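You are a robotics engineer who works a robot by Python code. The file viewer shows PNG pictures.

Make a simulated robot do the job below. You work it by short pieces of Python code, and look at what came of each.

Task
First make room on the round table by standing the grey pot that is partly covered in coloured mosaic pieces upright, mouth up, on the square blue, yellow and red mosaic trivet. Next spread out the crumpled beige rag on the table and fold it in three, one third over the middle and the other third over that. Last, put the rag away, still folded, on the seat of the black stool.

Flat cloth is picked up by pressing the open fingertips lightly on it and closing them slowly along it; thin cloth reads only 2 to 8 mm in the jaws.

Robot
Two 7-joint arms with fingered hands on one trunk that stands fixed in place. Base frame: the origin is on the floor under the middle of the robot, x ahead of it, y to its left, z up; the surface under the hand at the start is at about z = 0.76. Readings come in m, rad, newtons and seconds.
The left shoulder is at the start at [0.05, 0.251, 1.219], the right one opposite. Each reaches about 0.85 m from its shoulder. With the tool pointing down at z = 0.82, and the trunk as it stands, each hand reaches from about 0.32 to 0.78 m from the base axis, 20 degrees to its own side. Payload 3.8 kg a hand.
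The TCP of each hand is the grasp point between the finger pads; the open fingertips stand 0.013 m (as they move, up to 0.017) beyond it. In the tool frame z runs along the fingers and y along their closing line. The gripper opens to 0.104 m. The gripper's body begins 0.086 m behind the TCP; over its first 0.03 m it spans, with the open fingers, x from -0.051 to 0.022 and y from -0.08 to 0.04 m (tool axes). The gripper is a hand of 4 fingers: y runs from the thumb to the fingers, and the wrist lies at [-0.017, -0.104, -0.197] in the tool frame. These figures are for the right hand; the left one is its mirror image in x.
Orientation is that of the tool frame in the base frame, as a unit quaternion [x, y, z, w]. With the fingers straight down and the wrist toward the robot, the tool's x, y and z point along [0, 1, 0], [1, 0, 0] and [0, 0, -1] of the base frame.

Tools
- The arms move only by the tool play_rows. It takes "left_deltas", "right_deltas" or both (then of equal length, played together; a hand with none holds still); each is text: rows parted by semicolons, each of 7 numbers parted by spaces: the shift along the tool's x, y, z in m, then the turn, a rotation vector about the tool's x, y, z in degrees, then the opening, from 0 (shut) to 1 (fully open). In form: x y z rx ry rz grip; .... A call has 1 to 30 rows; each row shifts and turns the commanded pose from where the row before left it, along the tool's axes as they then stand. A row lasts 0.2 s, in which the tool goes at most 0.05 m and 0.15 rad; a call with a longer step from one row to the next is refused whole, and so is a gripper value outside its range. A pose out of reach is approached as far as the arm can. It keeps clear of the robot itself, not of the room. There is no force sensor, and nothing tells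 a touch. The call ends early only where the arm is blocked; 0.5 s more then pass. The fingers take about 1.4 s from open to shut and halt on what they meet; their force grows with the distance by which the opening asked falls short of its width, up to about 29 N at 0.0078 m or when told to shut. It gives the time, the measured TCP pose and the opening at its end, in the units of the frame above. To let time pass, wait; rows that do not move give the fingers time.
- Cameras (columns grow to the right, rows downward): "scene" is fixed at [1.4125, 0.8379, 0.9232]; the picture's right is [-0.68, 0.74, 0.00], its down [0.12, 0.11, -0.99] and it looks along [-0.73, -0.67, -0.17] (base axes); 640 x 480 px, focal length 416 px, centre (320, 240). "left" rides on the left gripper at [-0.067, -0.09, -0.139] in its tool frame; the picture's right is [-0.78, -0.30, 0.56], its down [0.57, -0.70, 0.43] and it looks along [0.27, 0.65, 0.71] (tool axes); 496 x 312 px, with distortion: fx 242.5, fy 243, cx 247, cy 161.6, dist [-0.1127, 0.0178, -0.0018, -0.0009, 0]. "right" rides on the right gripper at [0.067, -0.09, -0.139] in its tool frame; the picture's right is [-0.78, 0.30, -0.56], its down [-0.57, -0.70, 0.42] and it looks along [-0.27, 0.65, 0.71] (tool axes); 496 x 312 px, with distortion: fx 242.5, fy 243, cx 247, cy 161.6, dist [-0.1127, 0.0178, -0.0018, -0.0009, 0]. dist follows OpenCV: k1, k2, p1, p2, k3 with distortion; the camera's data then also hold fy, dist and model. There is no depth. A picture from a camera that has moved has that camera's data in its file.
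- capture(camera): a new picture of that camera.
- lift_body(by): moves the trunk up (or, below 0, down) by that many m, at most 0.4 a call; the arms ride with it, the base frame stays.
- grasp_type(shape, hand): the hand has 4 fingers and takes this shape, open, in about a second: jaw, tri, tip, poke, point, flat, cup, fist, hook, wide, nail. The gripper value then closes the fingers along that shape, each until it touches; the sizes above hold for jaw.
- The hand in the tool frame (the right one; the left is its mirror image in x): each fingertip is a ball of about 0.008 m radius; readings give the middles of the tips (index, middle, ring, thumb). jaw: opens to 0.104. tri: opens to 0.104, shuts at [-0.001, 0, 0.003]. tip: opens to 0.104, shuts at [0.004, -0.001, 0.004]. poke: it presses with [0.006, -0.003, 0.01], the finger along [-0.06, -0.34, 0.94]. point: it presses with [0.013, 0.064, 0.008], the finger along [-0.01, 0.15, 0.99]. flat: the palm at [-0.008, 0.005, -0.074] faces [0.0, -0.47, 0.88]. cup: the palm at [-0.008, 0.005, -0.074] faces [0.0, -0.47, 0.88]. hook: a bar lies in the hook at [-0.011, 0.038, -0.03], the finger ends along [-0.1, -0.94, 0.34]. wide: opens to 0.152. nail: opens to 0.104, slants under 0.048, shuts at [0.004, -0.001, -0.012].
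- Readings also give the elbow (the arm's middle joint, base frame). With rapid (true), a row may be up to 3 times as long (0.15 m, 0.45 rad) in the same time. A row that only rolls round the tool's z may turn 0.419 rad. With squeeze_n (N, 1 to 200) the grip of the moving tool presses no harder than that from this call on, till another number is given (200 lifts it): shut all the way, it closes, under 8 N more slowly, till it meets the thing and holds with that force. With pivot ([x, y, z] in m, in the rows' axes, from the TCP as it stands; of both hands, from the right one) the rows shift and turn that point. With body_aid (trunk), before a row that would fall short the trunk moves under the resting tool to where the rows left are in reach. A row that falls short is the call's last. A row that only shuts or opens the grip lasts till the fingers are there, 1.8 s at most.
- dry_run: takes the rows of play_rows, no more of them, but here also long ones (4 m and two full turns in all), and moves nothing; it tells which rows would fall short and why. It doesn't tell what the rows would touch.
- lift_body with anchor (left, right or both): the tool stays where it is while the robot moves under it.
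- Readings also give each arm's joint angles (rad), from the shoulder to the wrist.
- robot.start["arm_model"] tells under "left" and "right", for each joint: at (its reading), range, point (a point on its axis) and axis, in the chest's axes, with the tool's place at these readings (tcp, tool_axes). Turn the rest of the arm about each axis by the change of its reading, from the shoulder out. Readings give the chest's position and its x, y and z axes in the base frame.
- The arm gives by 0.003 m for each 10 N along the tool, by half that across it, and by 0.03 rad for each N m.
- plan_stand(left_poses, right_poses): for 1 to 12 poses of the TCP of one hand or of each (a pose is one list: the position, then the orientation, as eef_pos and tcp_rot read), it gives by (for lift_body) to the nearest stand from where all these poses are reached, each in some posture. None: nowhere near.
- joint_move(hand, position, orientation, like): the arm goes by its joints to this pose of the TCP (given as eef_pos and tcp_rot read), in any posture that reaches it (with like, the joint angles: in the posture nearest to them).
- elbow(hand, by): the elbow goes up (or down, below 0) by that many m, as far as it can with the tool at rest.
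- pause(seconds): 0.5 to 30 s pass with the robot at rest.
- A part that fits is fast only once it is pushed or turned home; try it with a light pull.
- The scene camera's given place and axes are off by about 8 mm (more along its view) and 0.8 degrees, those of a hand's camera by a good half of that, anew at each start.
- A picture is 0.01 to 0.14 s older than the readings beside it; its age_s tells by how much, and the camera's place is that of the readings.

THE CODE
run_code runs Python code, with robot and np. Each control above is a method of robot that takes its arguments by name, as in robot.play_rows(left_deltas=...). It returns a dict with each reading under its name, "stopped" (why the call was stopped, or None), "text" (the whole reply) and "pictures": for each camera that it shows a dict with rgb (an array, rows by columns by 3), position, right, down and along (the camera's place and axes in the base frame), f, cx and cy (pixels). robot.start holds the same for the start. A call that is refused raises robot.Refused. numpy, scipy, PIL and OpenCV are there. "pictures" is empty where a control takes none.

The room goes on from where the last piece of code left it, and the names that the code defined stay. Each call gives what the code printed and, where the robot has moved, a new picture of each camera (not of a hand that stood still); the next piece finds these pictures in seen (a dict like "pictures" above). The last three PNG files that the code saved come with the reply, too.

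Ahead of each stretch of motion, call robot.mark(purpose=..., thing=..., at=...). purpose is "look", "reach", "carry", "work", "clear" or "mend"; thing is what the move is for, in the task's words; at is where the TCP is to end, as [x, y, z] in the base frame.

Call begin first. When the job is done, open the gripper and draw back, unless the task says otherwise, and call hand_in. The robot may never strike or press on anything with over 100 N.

Request:
begin()

```text
The code runs in /workdir/runs/start0.
clock: 0.0
left_eef_pos: [0.4053, 0.2222, 0.9995]
left_tcp_rot: [0.707, 0.707, 0.0, 0.0]
left_opening: 0.1039
left_shape: jaw
left_fingertips: [[-0.0113, 0.0588, 0.0037], [0.0111, 0.0599, 0.0047], [0.035, 0.0601, 0.0003], [0.0008, -0.0601, 0.0011]]
left_joint angles: [0.536, 0.609, -0.374, 2.513, 0.525, -2.012, 0.784]
left_elbow: [0.1946, 0.4263, 0.9908]
right_eef_pos: [0.5786, -0.1516, 1.0845]
right_tcp_rot: [0.707, 0.707, -0.001, -0.001]
right_opening: 0.1039
right_shape: jaw
right_fingertips: [[0.0118, 0.0587, 0.0033], [-0.0109, 0.0602, 0.0049], [-0.0355, 0.0588, 0.0002], [0.0003, -0.0603, 0.0004]]
right_joint angles: [1.239, 0.475, -0.81, 1.801, 0.703, -1.799, 0.848]
right_elbow: [0.328, -0.3792, 1.121]
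trunk travel left (down, up): [-0.371, 0.385]
chest position: [0.0334, 0.001, 1.2197]
chest axes: [[0.9966, 0.0002, -0.0822], [-0.0002, 1.0, -0.0002], [0.0822, 0.0002, 0.9966]]
at 0 s; pictures: scene, right, left
```

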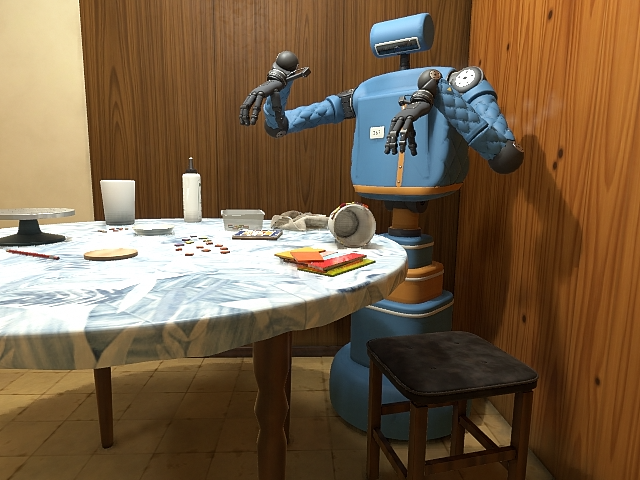

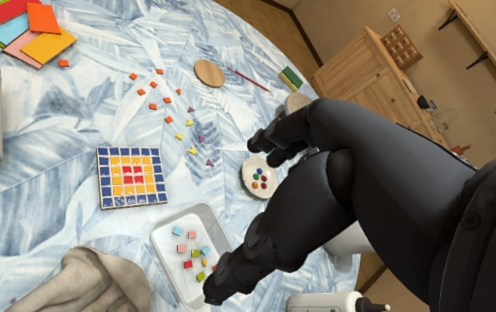

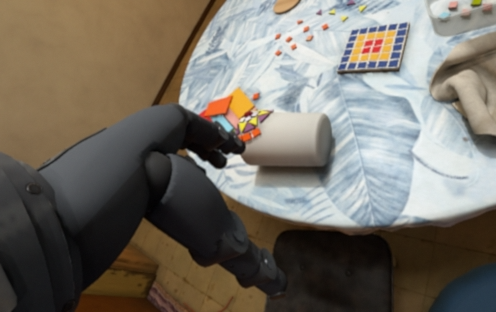

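```python
from PIL import Image
import numpy as np
print(robot.start.keys())
for k,p in robot.start['pictures'].items():
    print(k,{a:b for a,b in p.items() if a!='rgb'})
    im=Image.fromarray(p['rgb']); 
    im.resize((im.width*3,im.height*3),Image.LANCZOS).save(f'{k}0.png')
print(robot.start['arm_model'])
print(robot.start['text'])
```

```text
dict_keys(['stopped', 'text', 'clock', 'left_eef_pos', 'left_tcp_rot', 'left_opening', 'left_shape', 'left_fingertips', 'left_joint angles', 'left_elbow', 'right_eef_pos', 'right_tcp_rot', 'right_opening', 'right_shape', 'right_fingertips', 'right_joint angles', 'right_elbow', 'trunk travel left (down, up)', 'chest position', 'chest axes', 'pictures', 'arm_model'])
scene {'position': array([1.4125, 0.8379, 0.9232]), 'right': array([-0.6758,  0.7371,  0.    ]), 'down': array([ 0.1225,  0.1123, -0.9861]), 'along': array([-0.7269, -0.6664, -0.1662]), 'f': 416.3, 'cx': 320.0, 'cy': 240.0, 'age_s': 0.034}
right {'position': array([ 0.489 , -0.0843,  1.223 ]), 'right': array([ 0.2975, -0.7758,  0.5565]), 'down': array([-0.7012, -0.5731, -0.4241]), 'along': array([ 0.6478, -0.2641, -0.7145]), 'f': 242.5, 'cx': 247.0, 'cy': 161.6, 'fy': 243.0, 'dist': array([-0.1127,  0.0178, -0.0018, -0.0009,  0.    ]), 'model': 'radial', 'age_s': 0.04}
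left {'position': array([0.3145, 0.1552, 1.1383]), 'right': array([-0.2968, -0.7759, -0.5566]), 'down': array([-0.702 ,  0.5725, -0.4236]), 'along': array([ 0.6474,  0.2651, -0.7147]), 'f': 242.5, 'cx': 247.0, 'cy': 161.6, 'fy': 243.0, 'dist': array([-0.1127,  0.0178, -0.0018, -0.0009,  0.    ]), 'model': 'radial', 'age_s': 0.031}
{'left': {'at': [0.53564, 0.6086, -0.37385, 2.51293, 0.52465, -2.01202, 0.78418], 'range': [[-1.15192, 2.96706], [-0.40143, 2.56563], [-2.56563, 2.56563], [0.03491, 2.51327], [-2.86234, 2.86234], [-2.00713, 2.00713], [-3.00197, 3.00197]], 'point': [[0.016, 0.1813, 0.0007], [0.016, 0.2504, 0.0007], [0.0567, 0.3057, -0.0674], [0.1785, 0.4259, -0.2175], [0.2258, 0.3678, -0.1516], [0.2648, 0.2386, -0.0009], [0.3014, 0.2386, -0.0419]], 'axis': [[0.0, -1.0, -0.0002], [0.8583, -0.0001, 0.5131], [-0.421, -0.5719, 0.7041], [-0.0403, -0.7636, -0.6444], [-0.1924, 0.6388, -0.745], [-0.526, -0.708, -0.4712], [-0.667, -0.0004, 0.7451]], 'slides': [False, False, False, False, False, False, False], 'tcp': [0.3854, 0.2219, -0.1879], 'tool_axes': [[-0.0003, 1.0, 0.0003], [0.9964, 0.0003, 0.0842], [0.0842, 0.0003, -0.9964]]}, 'right': {'at': [1.24006, 0.47403, -0.80913, 1.80135, 0.70319, -1.80013, 0.84893], 'range': [[-1.15192, 2.96706], [-0.40143, 2.56563], [-2.56563, 2.56563], [0.03491, 2.51327], [-2.86234, 2.86234], [-2.00713, 2.00713], [-3.00197, 3.00197]], 'point': [[0.016, -0.1819, 0.0006], [0.016, -0.2509, 0.0006], [0.0975, -0.2951, -0.0271], [0.3034, -0.379, -0.0755], [0.3625, -0.3182, -0.0231], [0.4289, -0.1702, 0.0979], [0.4656, -0.1703, 0.057]], 'axis': [[0.0, -1.0, -0.0002], [-0.3217, 0.0002, -0.9468], [0.8424, -0.4564, -0.2863], [-0.0654, -0.6142, 0.7865], [0.328, 0.7311, 0.5982], [0.5595, -0.6606, 0.5005], [0.6666, -0.0002, -0.7454]], 'slides': [False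, False, False, False, False, False, False], 'tcp': [0.5495, -0.1535, -0.0892], 'tool_axes': [[0.0, 1.0, -0.0002], [0.9965, 0.0, 0.0838], [0.0838, -0.0002, -0.9965]]}}
clock: 0.0
left_eef_pos: [0.4053, 0.2222, 0.9995]
left_tcp_rot: [0.707, 0.707, 0.0, 0.0]
left_opening: 0.1039
left_shape: jaw
left_fingertips: [[-0.0113, 0.0588, 0.0037], [0.0111, 0.0599, 0.0047], [0.035, 0.0601, 0.0003], [0.0008, -0.0601, 0.0011]]
left_joint angles: [0.536, 0.609, -0.374, 2.513, 0.525, -2.012, 0.784]
left_elbow: [0.1946, 0.4263, 0.9908]
right_eef_pos: [0.5786, -0.1516, 1.0845]
right_tcp_rot: [0.707, 0.707, -0.001, -0.001]
right_opening: 0.1039
right_shape: jaw
right_fingertips: [[0.0118, 0.0587, 0.0033], [-0.0109, 0.0602, 0.0049], [-0.0355, 0.0588, 0.0002], [0.0003, -0.0603, 0.0004]]
right_joint angles: [1.239, 0.475, -0.81, 1.801, 0.703, -1.799, 0.848]
right_elbow: [0.328, -0.3792, 1.121]
trunk travel left (down, up): [-0.371, 0.385]
chest position: [0.0334, 0.001, 1.2197]
chest axes: [[0.9966, 0.0002, -0.0822], [-0.0002, 1.0, -0.0002], [0.0822, 0.0002, 0.9966]]
at 0 s; pictures: scene0.png, right0.png, left0.png
```

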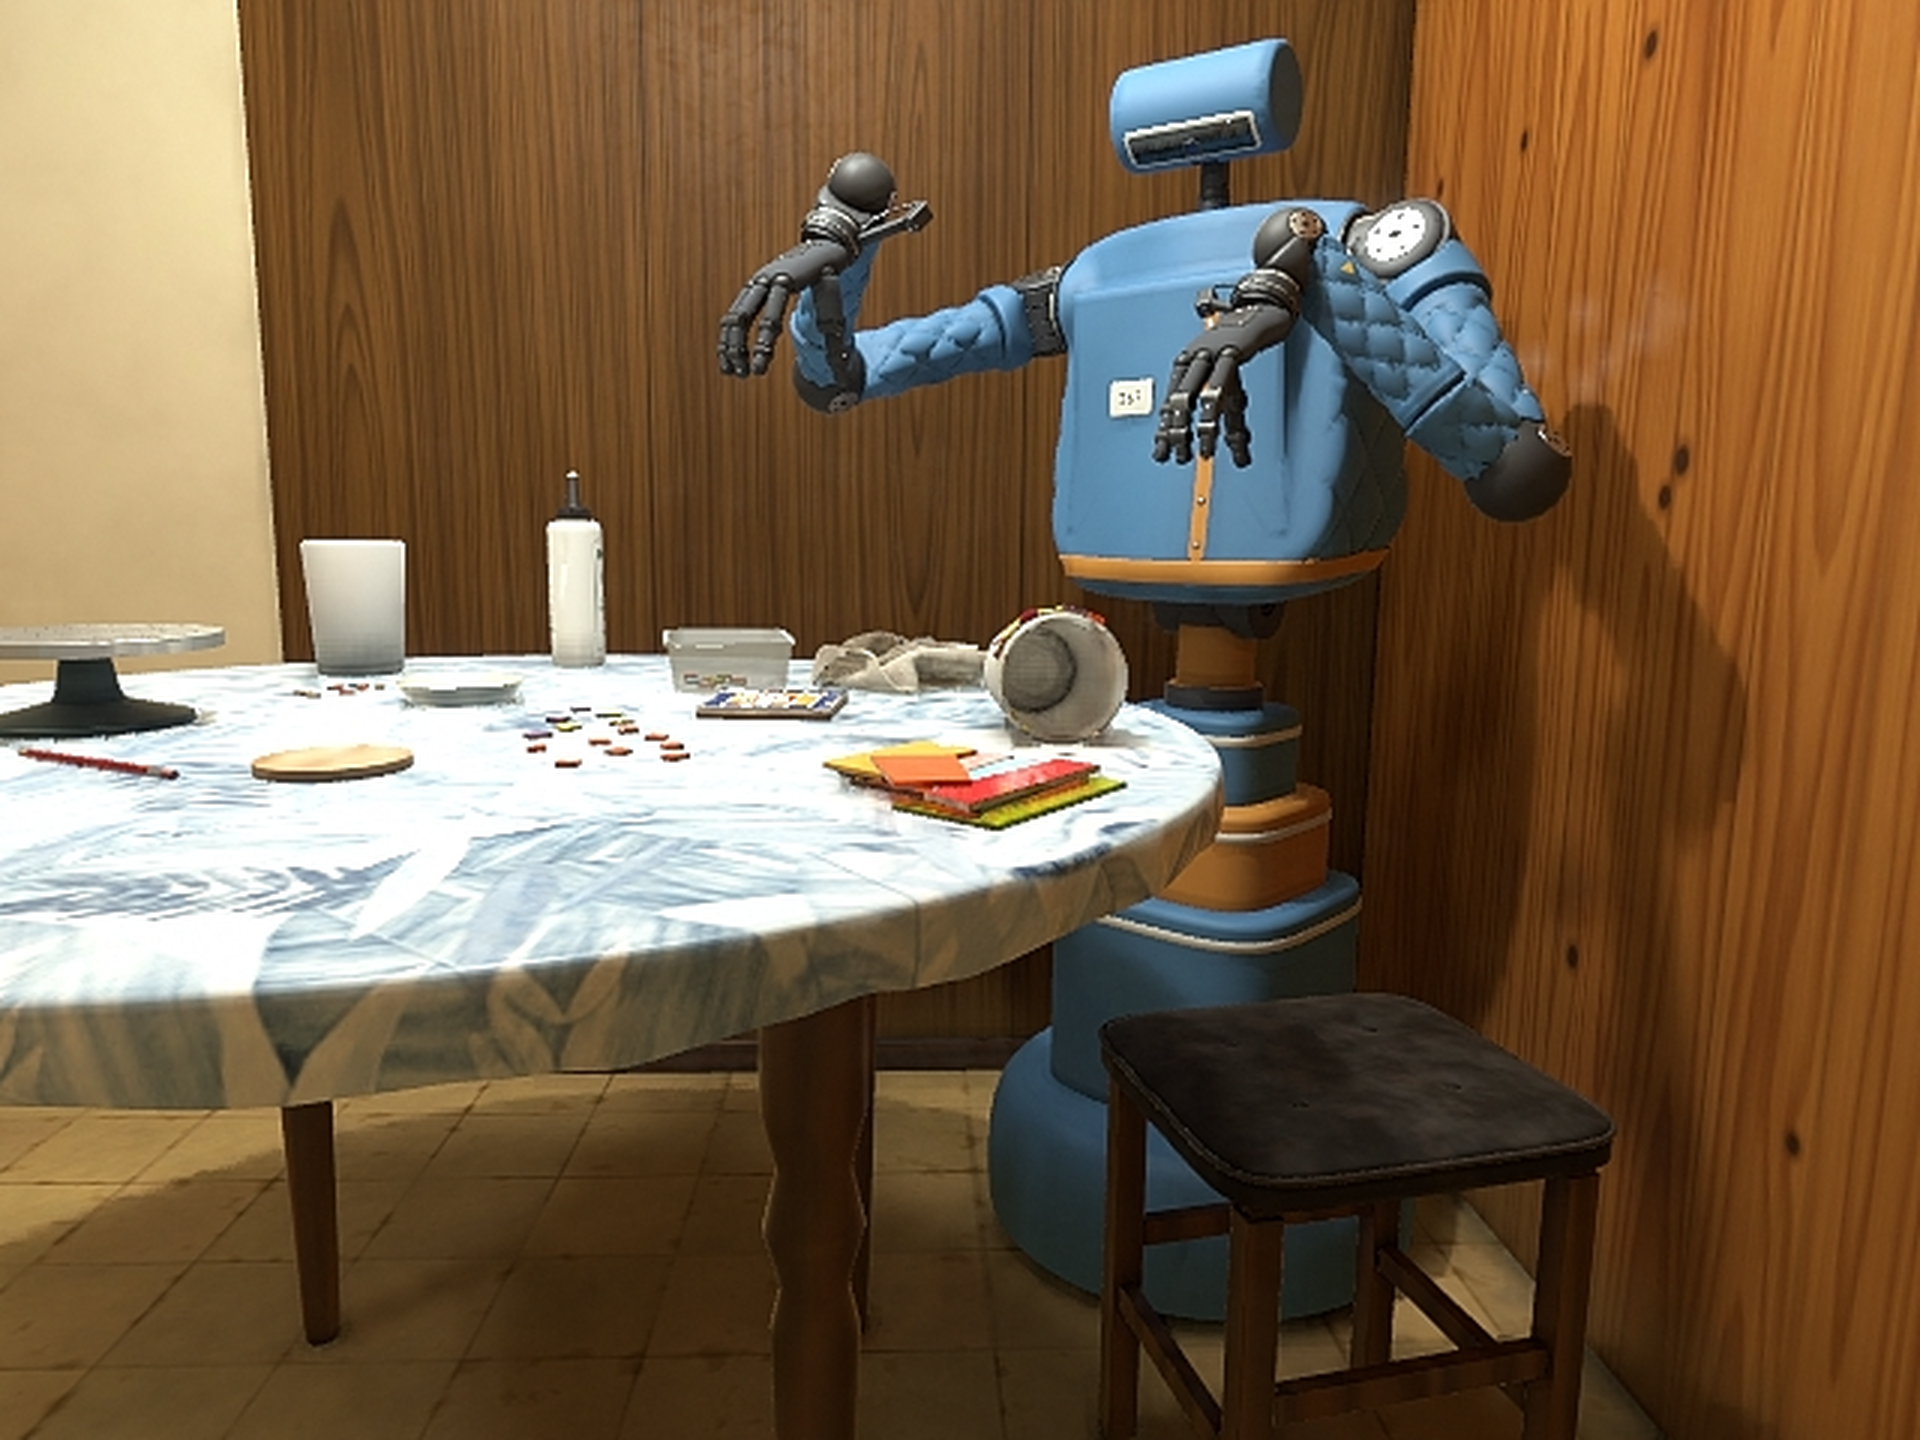

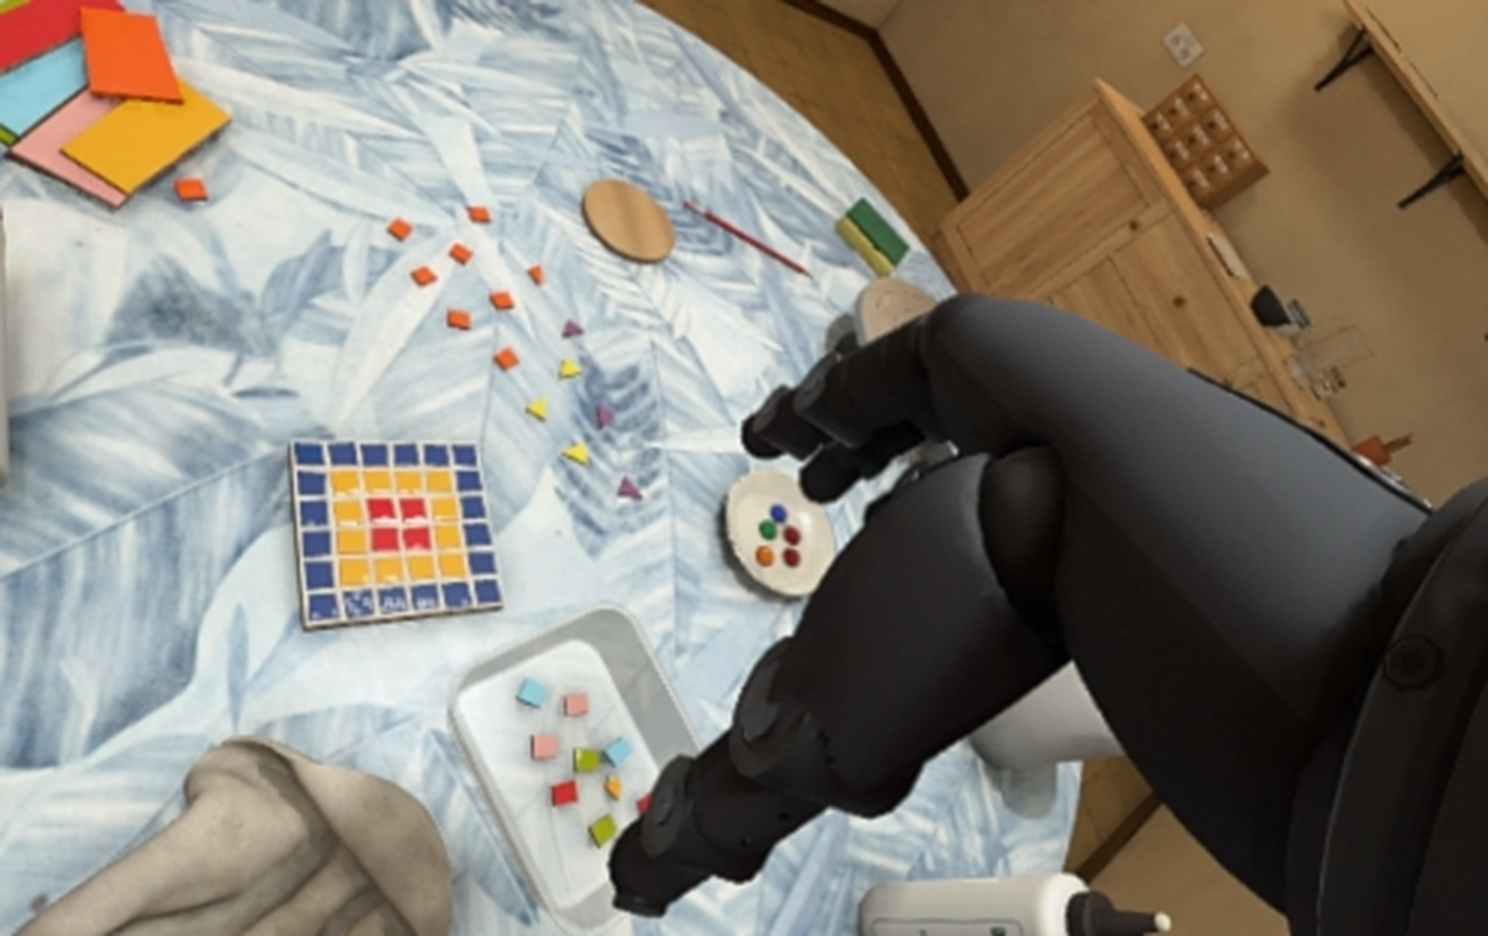

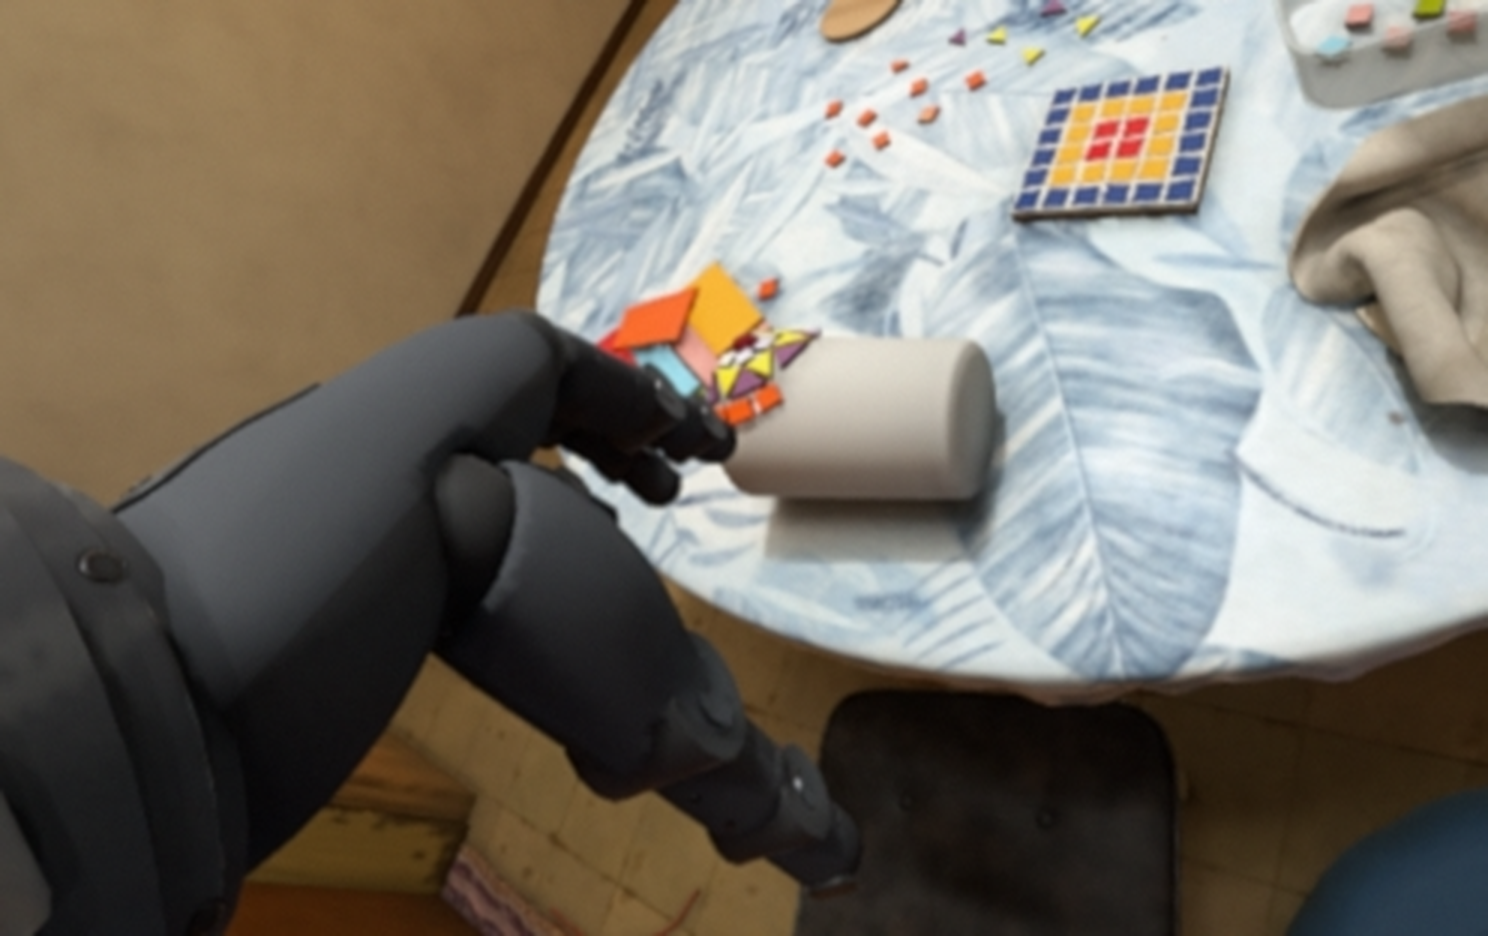

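```python
import cv2
from scipy.spatial.transform import Rotation as Rot
from scipy.optimize import least_squares
from PIL import ImageDraw
def Kd(p):
    K=np.array([[p['f'],0,p['cx']],[0,p.get('fy',p['f']),p['cy']],[0,0,1.]])
    d=np.array(p.get('dist',np.zeros(5)),float)
    return K,d
def Rc(p): return np.array([p['right'],p['down'],p['along']])
def ray(p,u,v):
    K,d=Kd(p)
    n=cv2.undistortPointsIter(np.array([[[u,v]]],float),K,d,None,None,(3,100,1e-10))[0,0]
    r=Rc(p).T@np.array([n[0],n[1],1.]); return r/np.linalg.norm(r)
def hit(p,u,v,z=0.76):
    r=ray(p,u,v); o=np.array(p['position']); return o+r*(z-o[2])/r[2]
def proj(p,X):
    X=np.atleast_2d(np.array(X,float)); c=(X-np.array(p['position']))@Rc(p).T
    K,d=Kd(p); x=c[:,0]/c[:,2]; y=c[:,1]/c[:,2]; r2=x*x+y*y
    k=1+d[0]*r2+d[1]*r2**2+d[4]*r2**3
    xd=x*k+2*d[2]*x*y+d[3]*(r2+2*x*x); yd=y*k+d[2]*(r2+2*y*y)+2*d[3]*x*y
    uv=np.stack([K[0,0]*xd+K[0,2],K[1,1]*yd+K[1,2]],1)
    uv[(c[:,2]<=0.01)|(r2>4)]=-1e4
    return uv
def tri(obs):
    A=np.zeros((3,3));b=np.zeros(3);L=[]
    for p,u,v in obs:
        r=ray(p,u,v);o=np.array(p['position']);M=np.eye(3)-np.outer(r,r);A+=M;b+=M@o;L.append((M,o))
    X=np.linalg.solve(A,b); return X,[round(float(np.linalg.norm(M@(X-o))),4) for M,o in L]
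def ortho(p,z=0.76,xr=(0.15,0.95),yr=(-0.55,0.55),s=1000,grid=0.1,name=None):
    # picture: up = +x, left = +y
    H=int((xr[1]-xr[0])*s);W=int((yr[1]-yr[0])*s)
    xs=xr[1]-(np.arange(H)+.5)/s; ys=yr[1]-(np.arange(W)+.5)/s
    X,Y=np.meshgrid(xs,ys,indexing='ij')
    uv=proj(p,np.stack([X.ravel(),Y.ravel(),np.full(X.size,z)],1)).astype(np.float32)
    im=cv2.remap(np.ascontiguousarray(p['rgb']),uv[:,0].reshape(H,W),uv[:,1].reshape(H,W),cv2.INTER_CUBIC)
    im=Image.fromarray(im);d=ImageDraw.Draw(im)
    if grid:
        for x in np.arange(np.ceil(xr[0]/grid)*grid,xr[1],grid):
            d.line([(0,(xr[1]-x)*s),(W,(xr[1]-x)*s)],fill=(0,200,0),width=1); d.text((2,(xr[1]-x)*s),f'x{x:.2f}',fill=(255,0,0))
        for y in np.arange(np.ceil(yr[0]/grid)*grid,yr[1],grid):
            d.line([((yr[1]-y)*s,0),((yr[1]-y)*s,H)],fill=(0,200,0),width=1); d.text(((yr[1]-y)*s+2,2),f'y{y:.2f}',fill=(255,0,0))
    if name: im.save(name)
    return im
def crop(p,box,k,name):
    im=Image.fromarray(p['rgb']).crop(box); im=im.resize((im.width*k,im.height*k),Image.BICUBIC); im.save(name); return im
P0=robot.start['pictures']
ortho(P0['left'],name='ol.png');ortho(P0['right'],name='or.png')
crop(P0['scene'],(200,185,410,285),7,'sc.png')
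# stereo: trivet corners
f3=lambda u,v:((u+.5)/3-.5,(v+.5)/3-.5)
for a,b in [((1013,215),(291,441)),((1058,90),(475,442)),((1226,67),(502,603)),((1197,209),(304,625)),((768,289),(190,188)),((834,158),(399,229)),((899,66),(536,273)),((975,80),(506,358))]:
    print(tri([(P0['left'],*f3(*a)),(P0['right'],*f3(*b))]))
```

```text
(array([0.70478519, 0.03379091, 0.76714596]), [0.0018, 0.0018])
(array([ 0.77907436, -0.05593552,  0.77065371]), [0.0027, 0.0027])
(array([ 0.69156572, -0.13045582,  0.76877215]), [0.0005, 0.0005])
(array([ 0.61504758, -0.04150964,  0.76466434]), [0.0015, 0.0015])
(array([0.81791612, 0.20622371, 0.76432147]), [0.0029, 0.0029])
(array([0.90522991, 0.09347734, 0.76448577]), [0.0016, 0.0016])
(array([ 0.95944722, -0.0063994 ,  0.763028  ]), [0.0022, 0.0022])
(array([ 0.86533239, -0.03322351,  0.76245214]), [0.0014, 0.0014])
at 0 s; pictures: ol.png, or.png, sc.png
```

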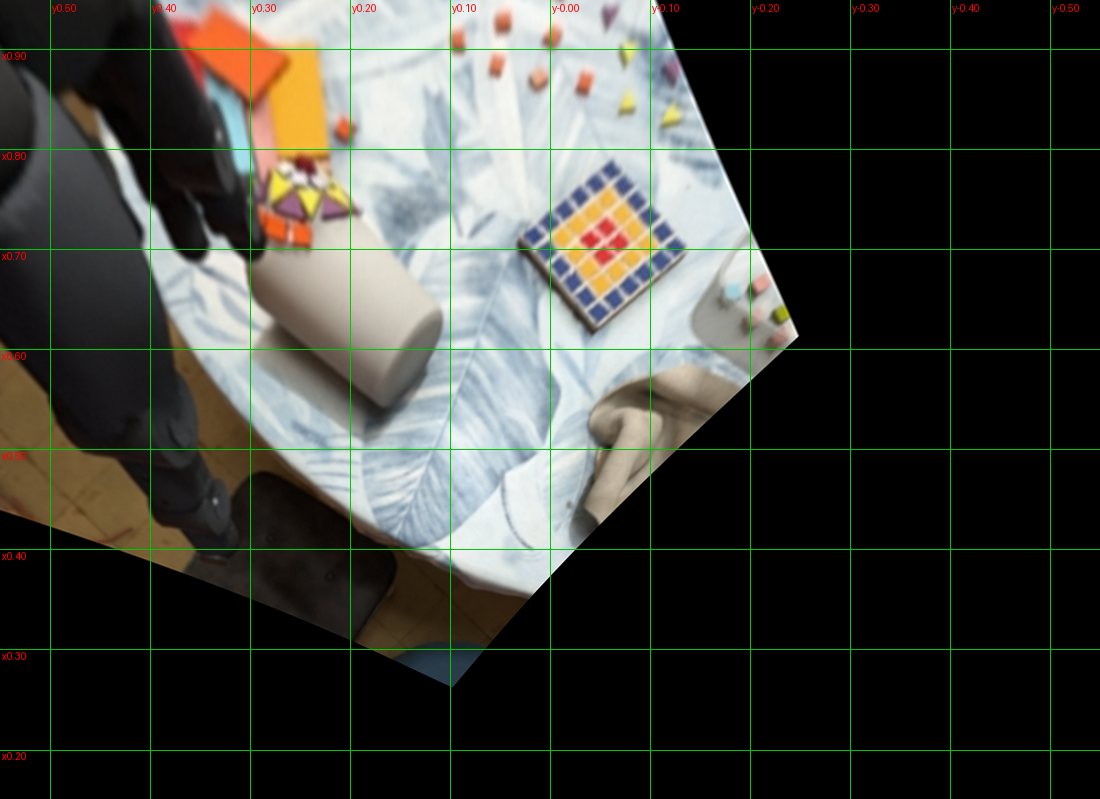

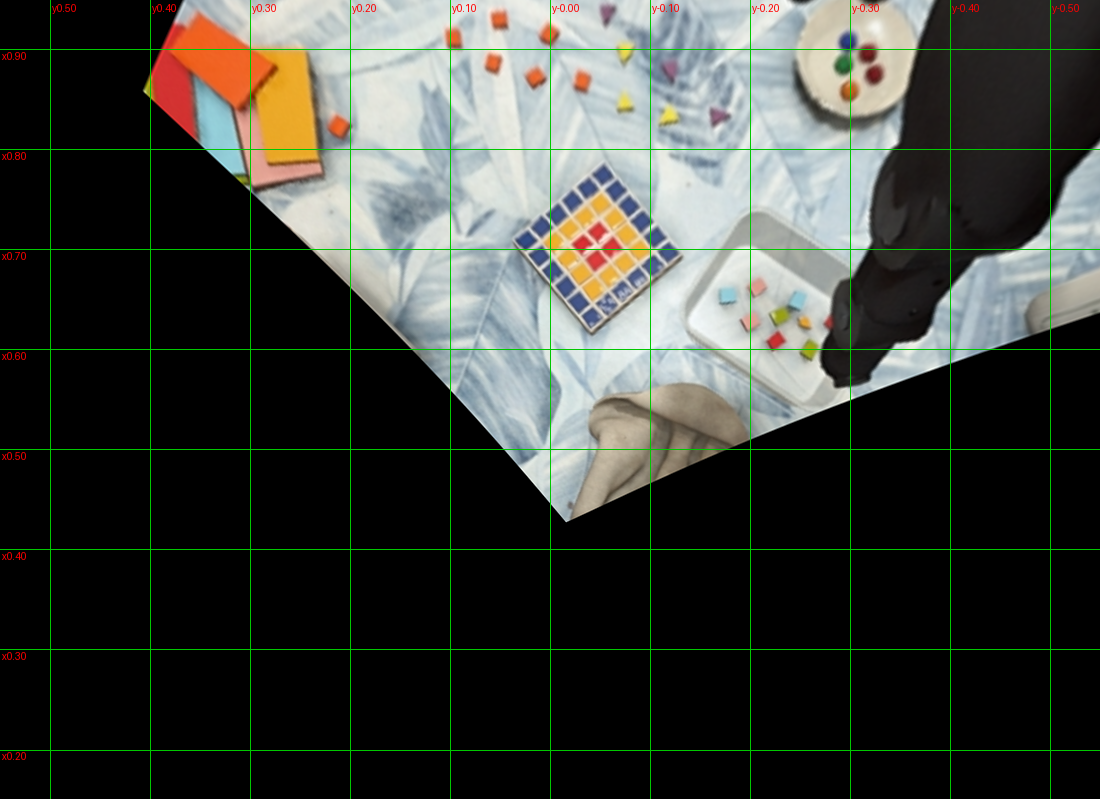

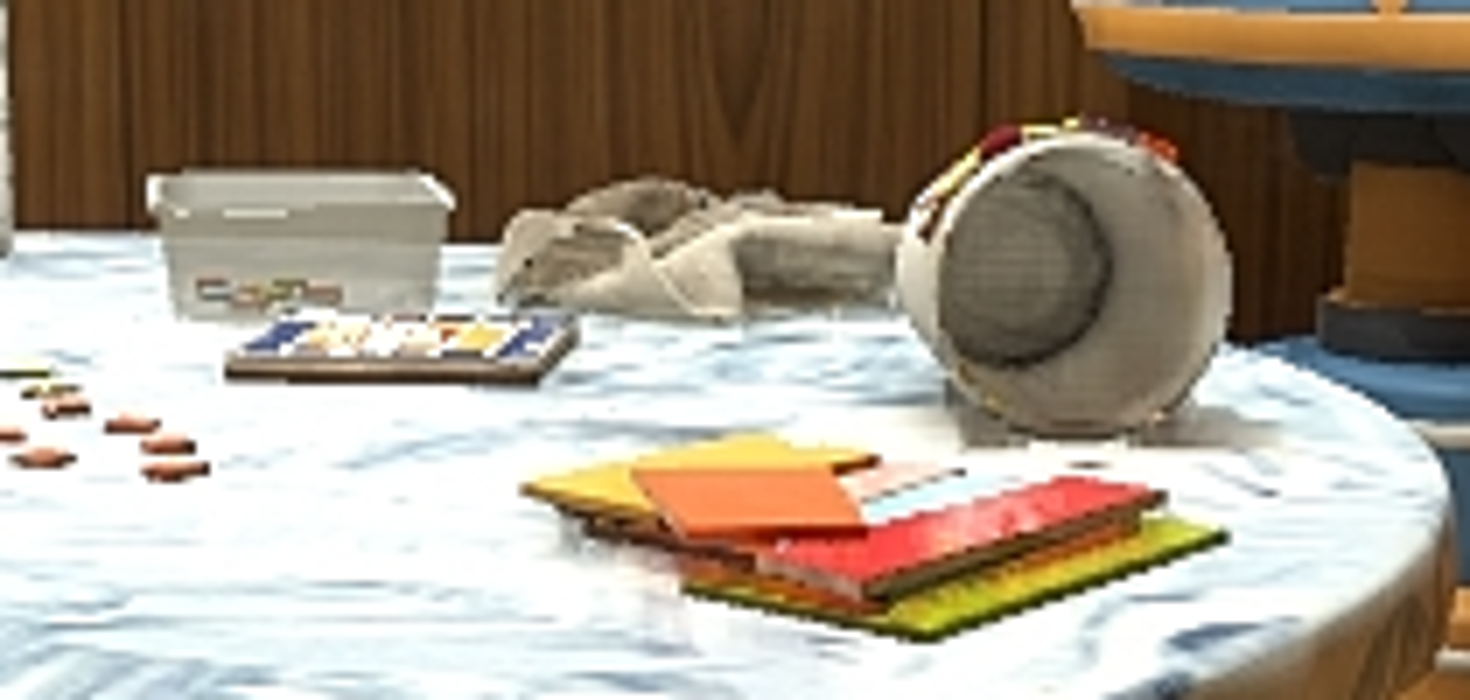

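```python
crop(P0['scene'],(315,190,390,260),14,'sc.png')
crop(P0['left'],(220,90,350,200),9,'lc.png')
crop(P0['right'],(0,40,60,180),6,'rc.png')
```

```text
at 0 s; pictures: sc.png, lc.png, rc.png
```

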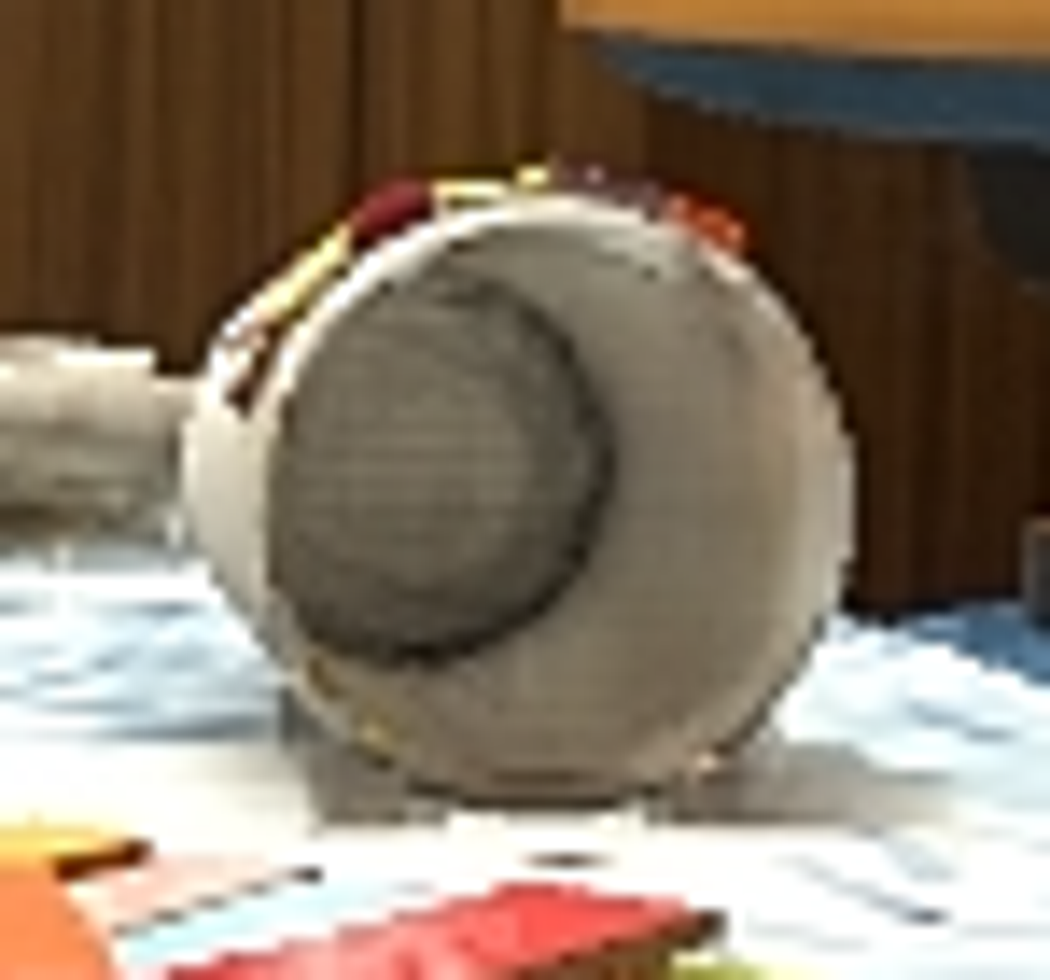

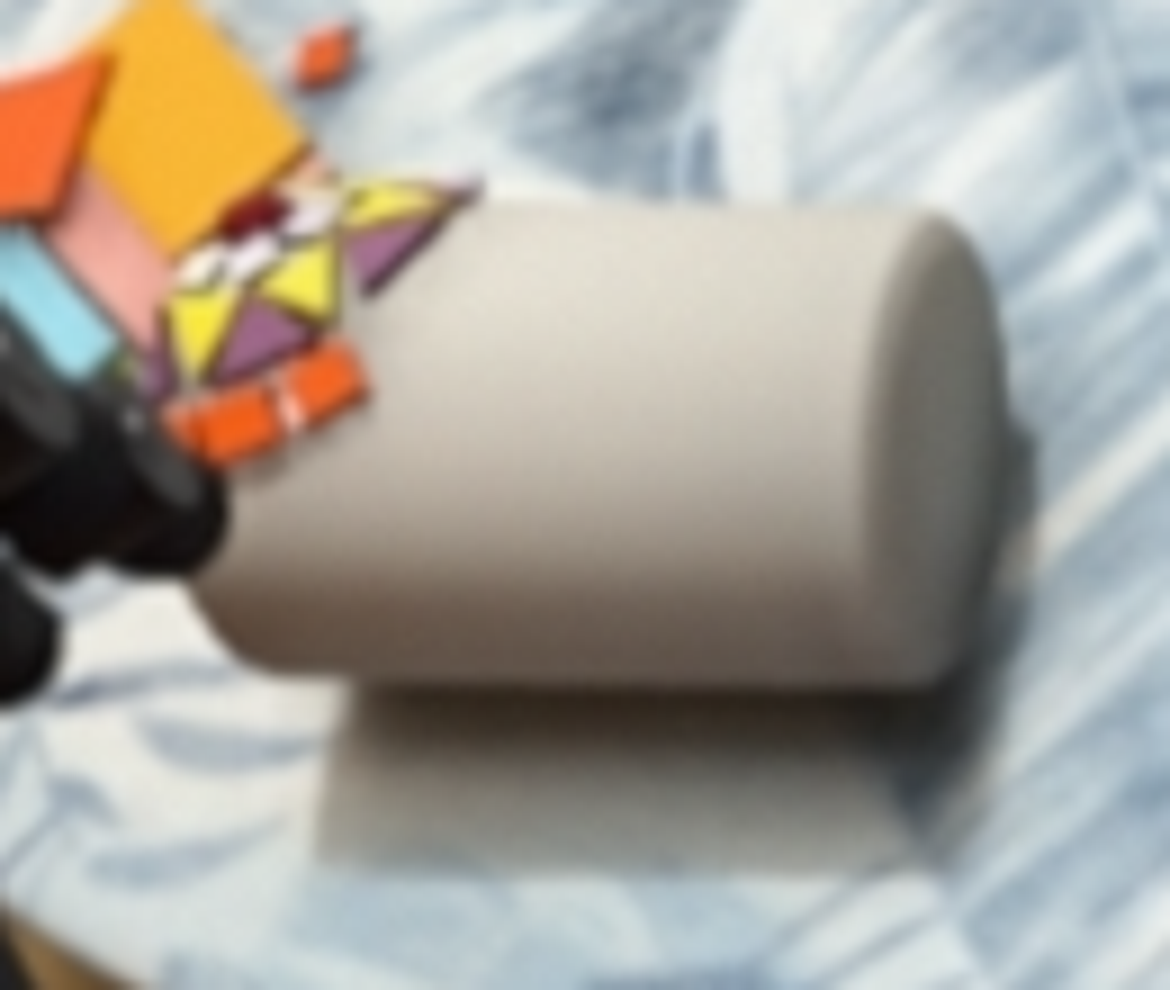

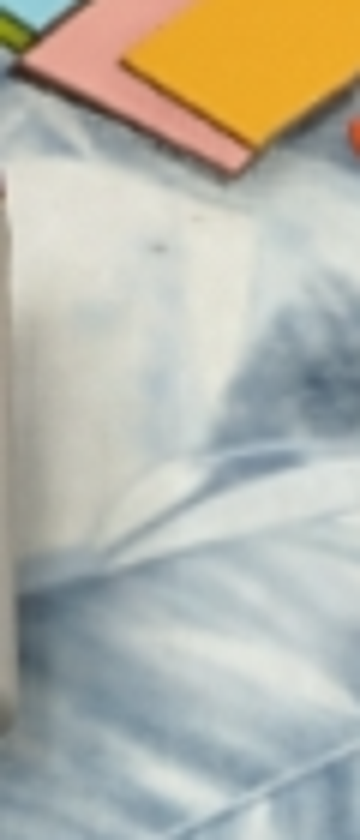

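```python
S,Lc,Rr=P0['scene'],P0['left'],P0['right']
def cz(box,k): return lambda u,v:(box[0]+(u+.5)/k-.5,box[1]+(v+.5)/k-.5)
fs=cz((315,190),14); fl=cz((220,90),9)
# scene camera check against stereo points
g=cz((200,185),7)
for X,uv in [((0.7048,0.0338,0.767),(540,365)),((0.779,-0.056,0.768),(226,362)),((0.615,-0.0415,0.767),(578,313))]:
    print(proj(S,X), g(*uv))
mouth=[fs(*a) for a in [(560,195),(700,232),(800,335),(855,490),(820,640),(720,760),(560,808),(400,770),(290,660),(250,500),(300,330),(420,225)]]
sil=[fl(*a) for a in [(520,203),(700,207),(900,212),(280,678),(500,682),(700,686),(900,688)]]
base=[fl(*a) for a in [(965,245),(1000,350),(1008,450),(990,580),(960,660)]]
mo2=[fl(*a) for a in [(190,585),(215,630),(245,665)]]
def circ(c,a,r,n=720):
    t=np.linspace(0,2*np.pi,n);e1=np.cross(a,[0,0,1.]);e1/=np.linalg.norm(e1);e2=np.cross(a,e1)
    return c+r*(np.outer(np.cos(t),e1)+np.outer(np.sin(t),e2))
def res(q):
    x,y,h,L,r0,r1,du,dv=q
    b=np.array([x,y,0.76+r0]); m=np.array([x+L*np.cos(h),y+L*np.sin(h),0.76+r1]); a=(m-b)/np.linalg.norm(m-b)
    out=[]
    c=proj(S,circ(m,a,r1))+[du,dv]
    for u in mouth: out.append(np.min(np.linalg.norm(c-u,axis=1)))
    for u in sil:
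        r=ray(Lc,*u);o=Lc['position'];n=np.cross(r,a);n/=np.linalg.norm(n)
        t=np.linalg.lstsq(np.stack([a,-r],1),o-b,rcond=None)[0][0]
        out.append((abs(n@(o-b))-(r0+(r1-r0)*t/L))*500)
    c=proj(Lc,circ(b+a*0.002,a,r0-0.002))
    for u in base: out.append(np.min(np.linalg.norm(c-u,axis=1)))
    c=proj(Lc,circ(m,a,r1))
    for u in mo2: out.append(np.min(np.linalg.norm(c-u,axis=1)))
    out+= [du/5,dv/5]
    return out
s=least_squares(res,[0.55,0.15,0.7,0.15,0.045,0.055,0,0],diff_step=1e-3,x_scale=[.01,.01,.1,.01,.01,.01,1,1])
print(s.x.round(4),np.round(s.fun,1))
# table edge
E=np.array([hit(Lc,*f3(*a)) for a in [(540,290),(575,175),(640,50),(700,595),(850,650),(1050,680),(1300,660),(1480,615)]]+[hit(Rr,*f3(*a)) for a in [(640,5),(800,120),(900,220),(1075,830)]])
print(E.round(3))
s2=least_squares(lambda q:np.linalg.norm(E[:,:2]-q[:2],axis=1)-q[2],[0.9,0,0.6]);print(s2.x,s2.fun.round(3))
# stool
for a,b in [((1046,819),(1370,1027)),((908,801),(1300,1105))]:
    print(tri([(Lc,*f3(*a)),(S,*f3(*b))]))
```

```text
[[275.73409728 231.11696935]] (276.7142857142857, 236.71428571428572)
[[231.20783427 230.40184066]] (231.85714285714286, 236.28571428571428)
[[281.8334028  225.18069969]] (282.1428571428571, 229.28571428571428)
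[ 0.5542  0.1396  0.8423  0.1411  0.043   0.0511 -0.0988  6.8168] [ 0.   0.1  0.5  0.1  0.   0.4  0.   0.1  0.1  0.2  0.1  0.1  0.4  0.2
 -0.  -0.1 -0.1 -0.  -0.2  0.4  0.2  0.2  0.1  0.5  0.1  0.1  0.3 -0.
  1.4]
[[ 1.103  0.436  0.76 ]
 [ 1.285  0.343  0.76 ]
 [ 1.467  0.178  0.76 ]
 [ 0.598  0.356  0.76 ]
 [ 0.502  0.273  0.76 ]
 [ 0.429  0.185  0.76 ]
 [ 0.378  0.087  0.76 ]
 [ 0.356  0.02   0.76 ]
 [ 1.493  0.143  0.76 ]
 [ 1.552 -0.118  0.76 ]
 [ 1.529 -0.323  0.76 ]
 [ 0.8   -0.737  0.76 ]]
[ 0.94405143 -0.14796622  0.61049726] [-0.006 -0.013  0.006  0.001  0.     0.003  0.002  0.001  0.011 -0.001
  0.    -0.005]
(array([0.3945834 , 0.32968359, 0.45376453]), [0.0623, 0.0623])
(array([0.4958484 , 0.38541472, 0.43055574]), [0.001, 0.001])
at 0 s; pictures: none, as the robot has not moved
```

```python
AM=robot.start['arm_model']
st=robot.start
def chest(s): return np.array(s['chest position']),np.array(s['chest axes']).T
def rodr(a,t):
    K=np.array([[0,-a[2],a[1]],[a[2],0,-a[0]],[-a[1],a[0],0]]);return np.eye(3)+np.sin(t)*K+(1-np.cos(t))*K@K
MD={}
for h in AM:
    m=AM[h];ax=np.array(m['axis']);ax/=np.linalg.norm(ax,axis=1)[:,None]
    MD[h]=dict(at=np.array(m['at']),rg=np.array(m['range']),pt=np.array(m['point']),ax=ax,tcp=np.array(m['tcp']),R=Rot.from_matrix(np.array(m['tool_axes']).T).as_matrix())
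def fk(h,q,C):
    m=MD[h];R=C[1].copy();t=C[0].copy();pts=[];axs=[]
    for i in range(7):
        pts.append(R@m['pt'][i]+t);axs.append(R@m['ax'][i])
        Ri=rodr(m['ax'][i],q[i]-m['at'][i]); t=t+R@(m['pt'][i]-Ri@m['pt'][i]);R=R@Ri
    return R@m['tcp']+t,R@m['R'],np.array(pts),np.array(axs)
def ik(h,p,R,q0,C,it=80,center=0.0):
    m=MD[h];q=np.array(q0,float);lo,hi=m['rg'].T
    for k in range(it):
        pp,RR,pts,axs=fk(h,q,C)
        e=np.r_[p-pp,0.3*cv2.Rodrigues(R@RR.T)[0].ravel()]
        if np.linalg.norm(e)<2e-4 and (center==0 or k>25):break
        J=np.r_[np.cross(axs,pp-pts).T,0.3*axs.T]
        w=np.ones(7)
        for _ in range(3):
            Jw=J*w;Ji=Jw.T@np.linalg.inv(Jw@Jw.T+1e-4*np.eye(6));dq=Ji@e
            if center and k<it-15:
                g=np.exp(-(q-lo)/0.25)-np.exp(-(hi-q)/0.25);dq+=(np.diag(w)-Ji@Jw)@g*center*(k<20)
            bad=((q<=lo+1e-6)&(dq<0))|((q>=hi-1e-6)&(dq>0))
            if not bad.any():break
            w[bad]=0
        n=np.abs(dq).max()
        if n>0.3:dq*=0.3/n
        q=np.clip(q+dq,lo,hi)
    return q,np.linalg.norm(e),np.minimum(q-lo,hi-q).min(),pts
C0=chest(st)
for h in ['left','right']: print(fk(h,st[h+'_joint angles'],C0)[0],st[h+'_eef_pos'])
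pb=np.array([0.5542,0.1396,0.803]);ph=0.8423;pL=0.141
pm=pb+np.array([pL*np.cos(ph),pL*np.sin(ph),0.008]);pa=(pm-pb)/np.linalg.norm(pm-pb)
triv=np.array([0.698,-0.048,0.768])
def Rv(a,deg): return Rot.from_rotvec(np.array(a,float)/np.linalg.norm(a)*np.radians(deg)).as_matrix()
Z=np.array([0,0,1.])
def grasp(sx,roll,tilt,s=0.07):
    x=sx*pa;z=-Z+pa*pa[2];z/=np.linalg.norm(z);R=np.stack([x,np.cross(z,x),z],1)
    side=np.cross(pa,Z);side/=np.linalg.norm(side)  # right of the axis
    R=Rv(pa,roll)@Rv(side,-tilt)@R   # tilt>0: comes from the mouth's side
    return pb+pa*s,R
def final(R,yaw,s=0.07):
    side=np.cross(pa,Z);U=Rv(side,np.degrees(np.arccos(pa[2])))
    return triv+Z*s,Rv(Z,yaw)@U@R
p,R=grasp(1,0,30);print(R.round(2),final(R,0)[1].round(2))
import time;t0=time.time()
out=[]
for h in ['left','right']:
  for sx in [1,-1]:
    for roll in [-30,-15,0,15,30]:
      for tilt in [0,20,40]:
        p,R=grasp(sx,roll,tilt)
        q,e,mg,pts=ik(h,p,R,st[h+'_joint angles'],C0,center=0.2)
        if e>0.003: continue
        ok=[]
        for yaw in range(-140,61,20):
            p2,R2=final(R,yaw);q2,e2,mg2,pts2=ik(h,p2,R2,q,C0,center=0.2)
            if e2<0.003: ok.append((yaw,round(mg2,2),round(np.abs(q2-q).max(),1),round(pts2[5,2],2)))
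        print(h,sx,roll,tilt,round(mg,2),q.round(1),[tuple(float(v) for v in o) for o in ok])
print(time.time()-t0)
```

```text
[0.40200392 0.22300282 1.00078987] [0.4053, 0.2222, 0.9995]
[ 0.57380139 -0.152798    1.08483513] [0.5786, -0.1516, 1.0845]
[[ 0.59  0.75 -0.3 ]
 [ 0.67 -0.67 -0.34]
 [-0.45  0.   -0.89]] [[ 0.33  0.75  0.58]
 [ 0.37 -0.67  0.65]
 [ 0.87 -0.   -0.5 ]]
left 1 -30 0 1.04 [ 0.7  0.7 -1.   1.4  1.8 -0.2 -1. ] [(-20.0, 0.35, 0.8, 0.85), (0.0, 0.12, 1.1, 0.85)]
left 1 -30 20 0.87 [ 0.6  0.5 -0.5  1.   1.8 -0.9 -1.2] [(-40.0, 0.0, 1.8, 0.92), (-20.0, 0.41, 0.9, 0.92), (0.0, 0.12, 2.6, 0.92)]
left 1 -15 0 1.0 [ 0.7  0.6 -0.7  1.4  1.1 -0.7 -0.4] [(-40.0, 0.29, 1.1, 0.85), (-20.0, 0.02, 1.3, 0.85)]
left 1 -15 20 0.86 [ 0.7  0.5 -0.5  1.1  1.5 -1.  -0.8] [(-40.0, 0.49, 1.1, 0.92), (-20.0, 0.23, 2.0, 0.92), (0.0, 0.07, 2.4, 0.92)]
left 1 0 0 0.89 [ 0.8  0.5 -0.7  1.3  0.9 -1.  -0.3] [(-60.0, 0.29, 1.6, 0.85), (-40.0, 0.03, 1.5, 0.85)]
left 1 0 20 0.8 [ 0.8  0.4 -0.6  1.   1.2 -1.1 -0.5] [(-60.0, 0.28, 2.2, 0.92), (-40.0, 0.31, 1.5, 0.92), (-20.0, 0.17, 2.0, 0.92)]
left 1 15 0 0.76 [ 0.9  0.4 -0.8  1.1  0.8 -1.2 -0.3] [(-60.0, 0.07, 1.7, 0.85)]
left 1 15 20 0.69 [ 1.   0.3 -0.7  0.8  1.1 -1.3 -0.4] [(-80.0, 0.13, 2.4, 0.92), (-60.0, 0.38, 1.2, 0.92), (-40.0, 0.25, 1.8, 0.92)]
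left 1 30 0 0.6 [ 1.1  0.2 -0.9  0.8  0.8 -1.4 -0.3] [(-80.0, 0.13, 1.9, 0.85), (-60.0, 0.13, 2.2, 0.85)]
left -1 -30 0 0.19 [ 0.9  0.1 -0.5  1.1  0.3 -1.8  2.8] []
left -1 -30 20 0.29 [ 1.1  0.2 -0.8  0.7  0.9 -1.7  2.5] [(-80.0, 0.3, 1.7, 0.89), (-60.0, 0.08, 2.0, 0.89)]
left -1 -15 0 0.13 [ 1.2  0.  -1.1  0.5  0.8 -1.7  2.9] []
2.896570920944214
at 0 s; pictures: none, as the robot has not moved
```

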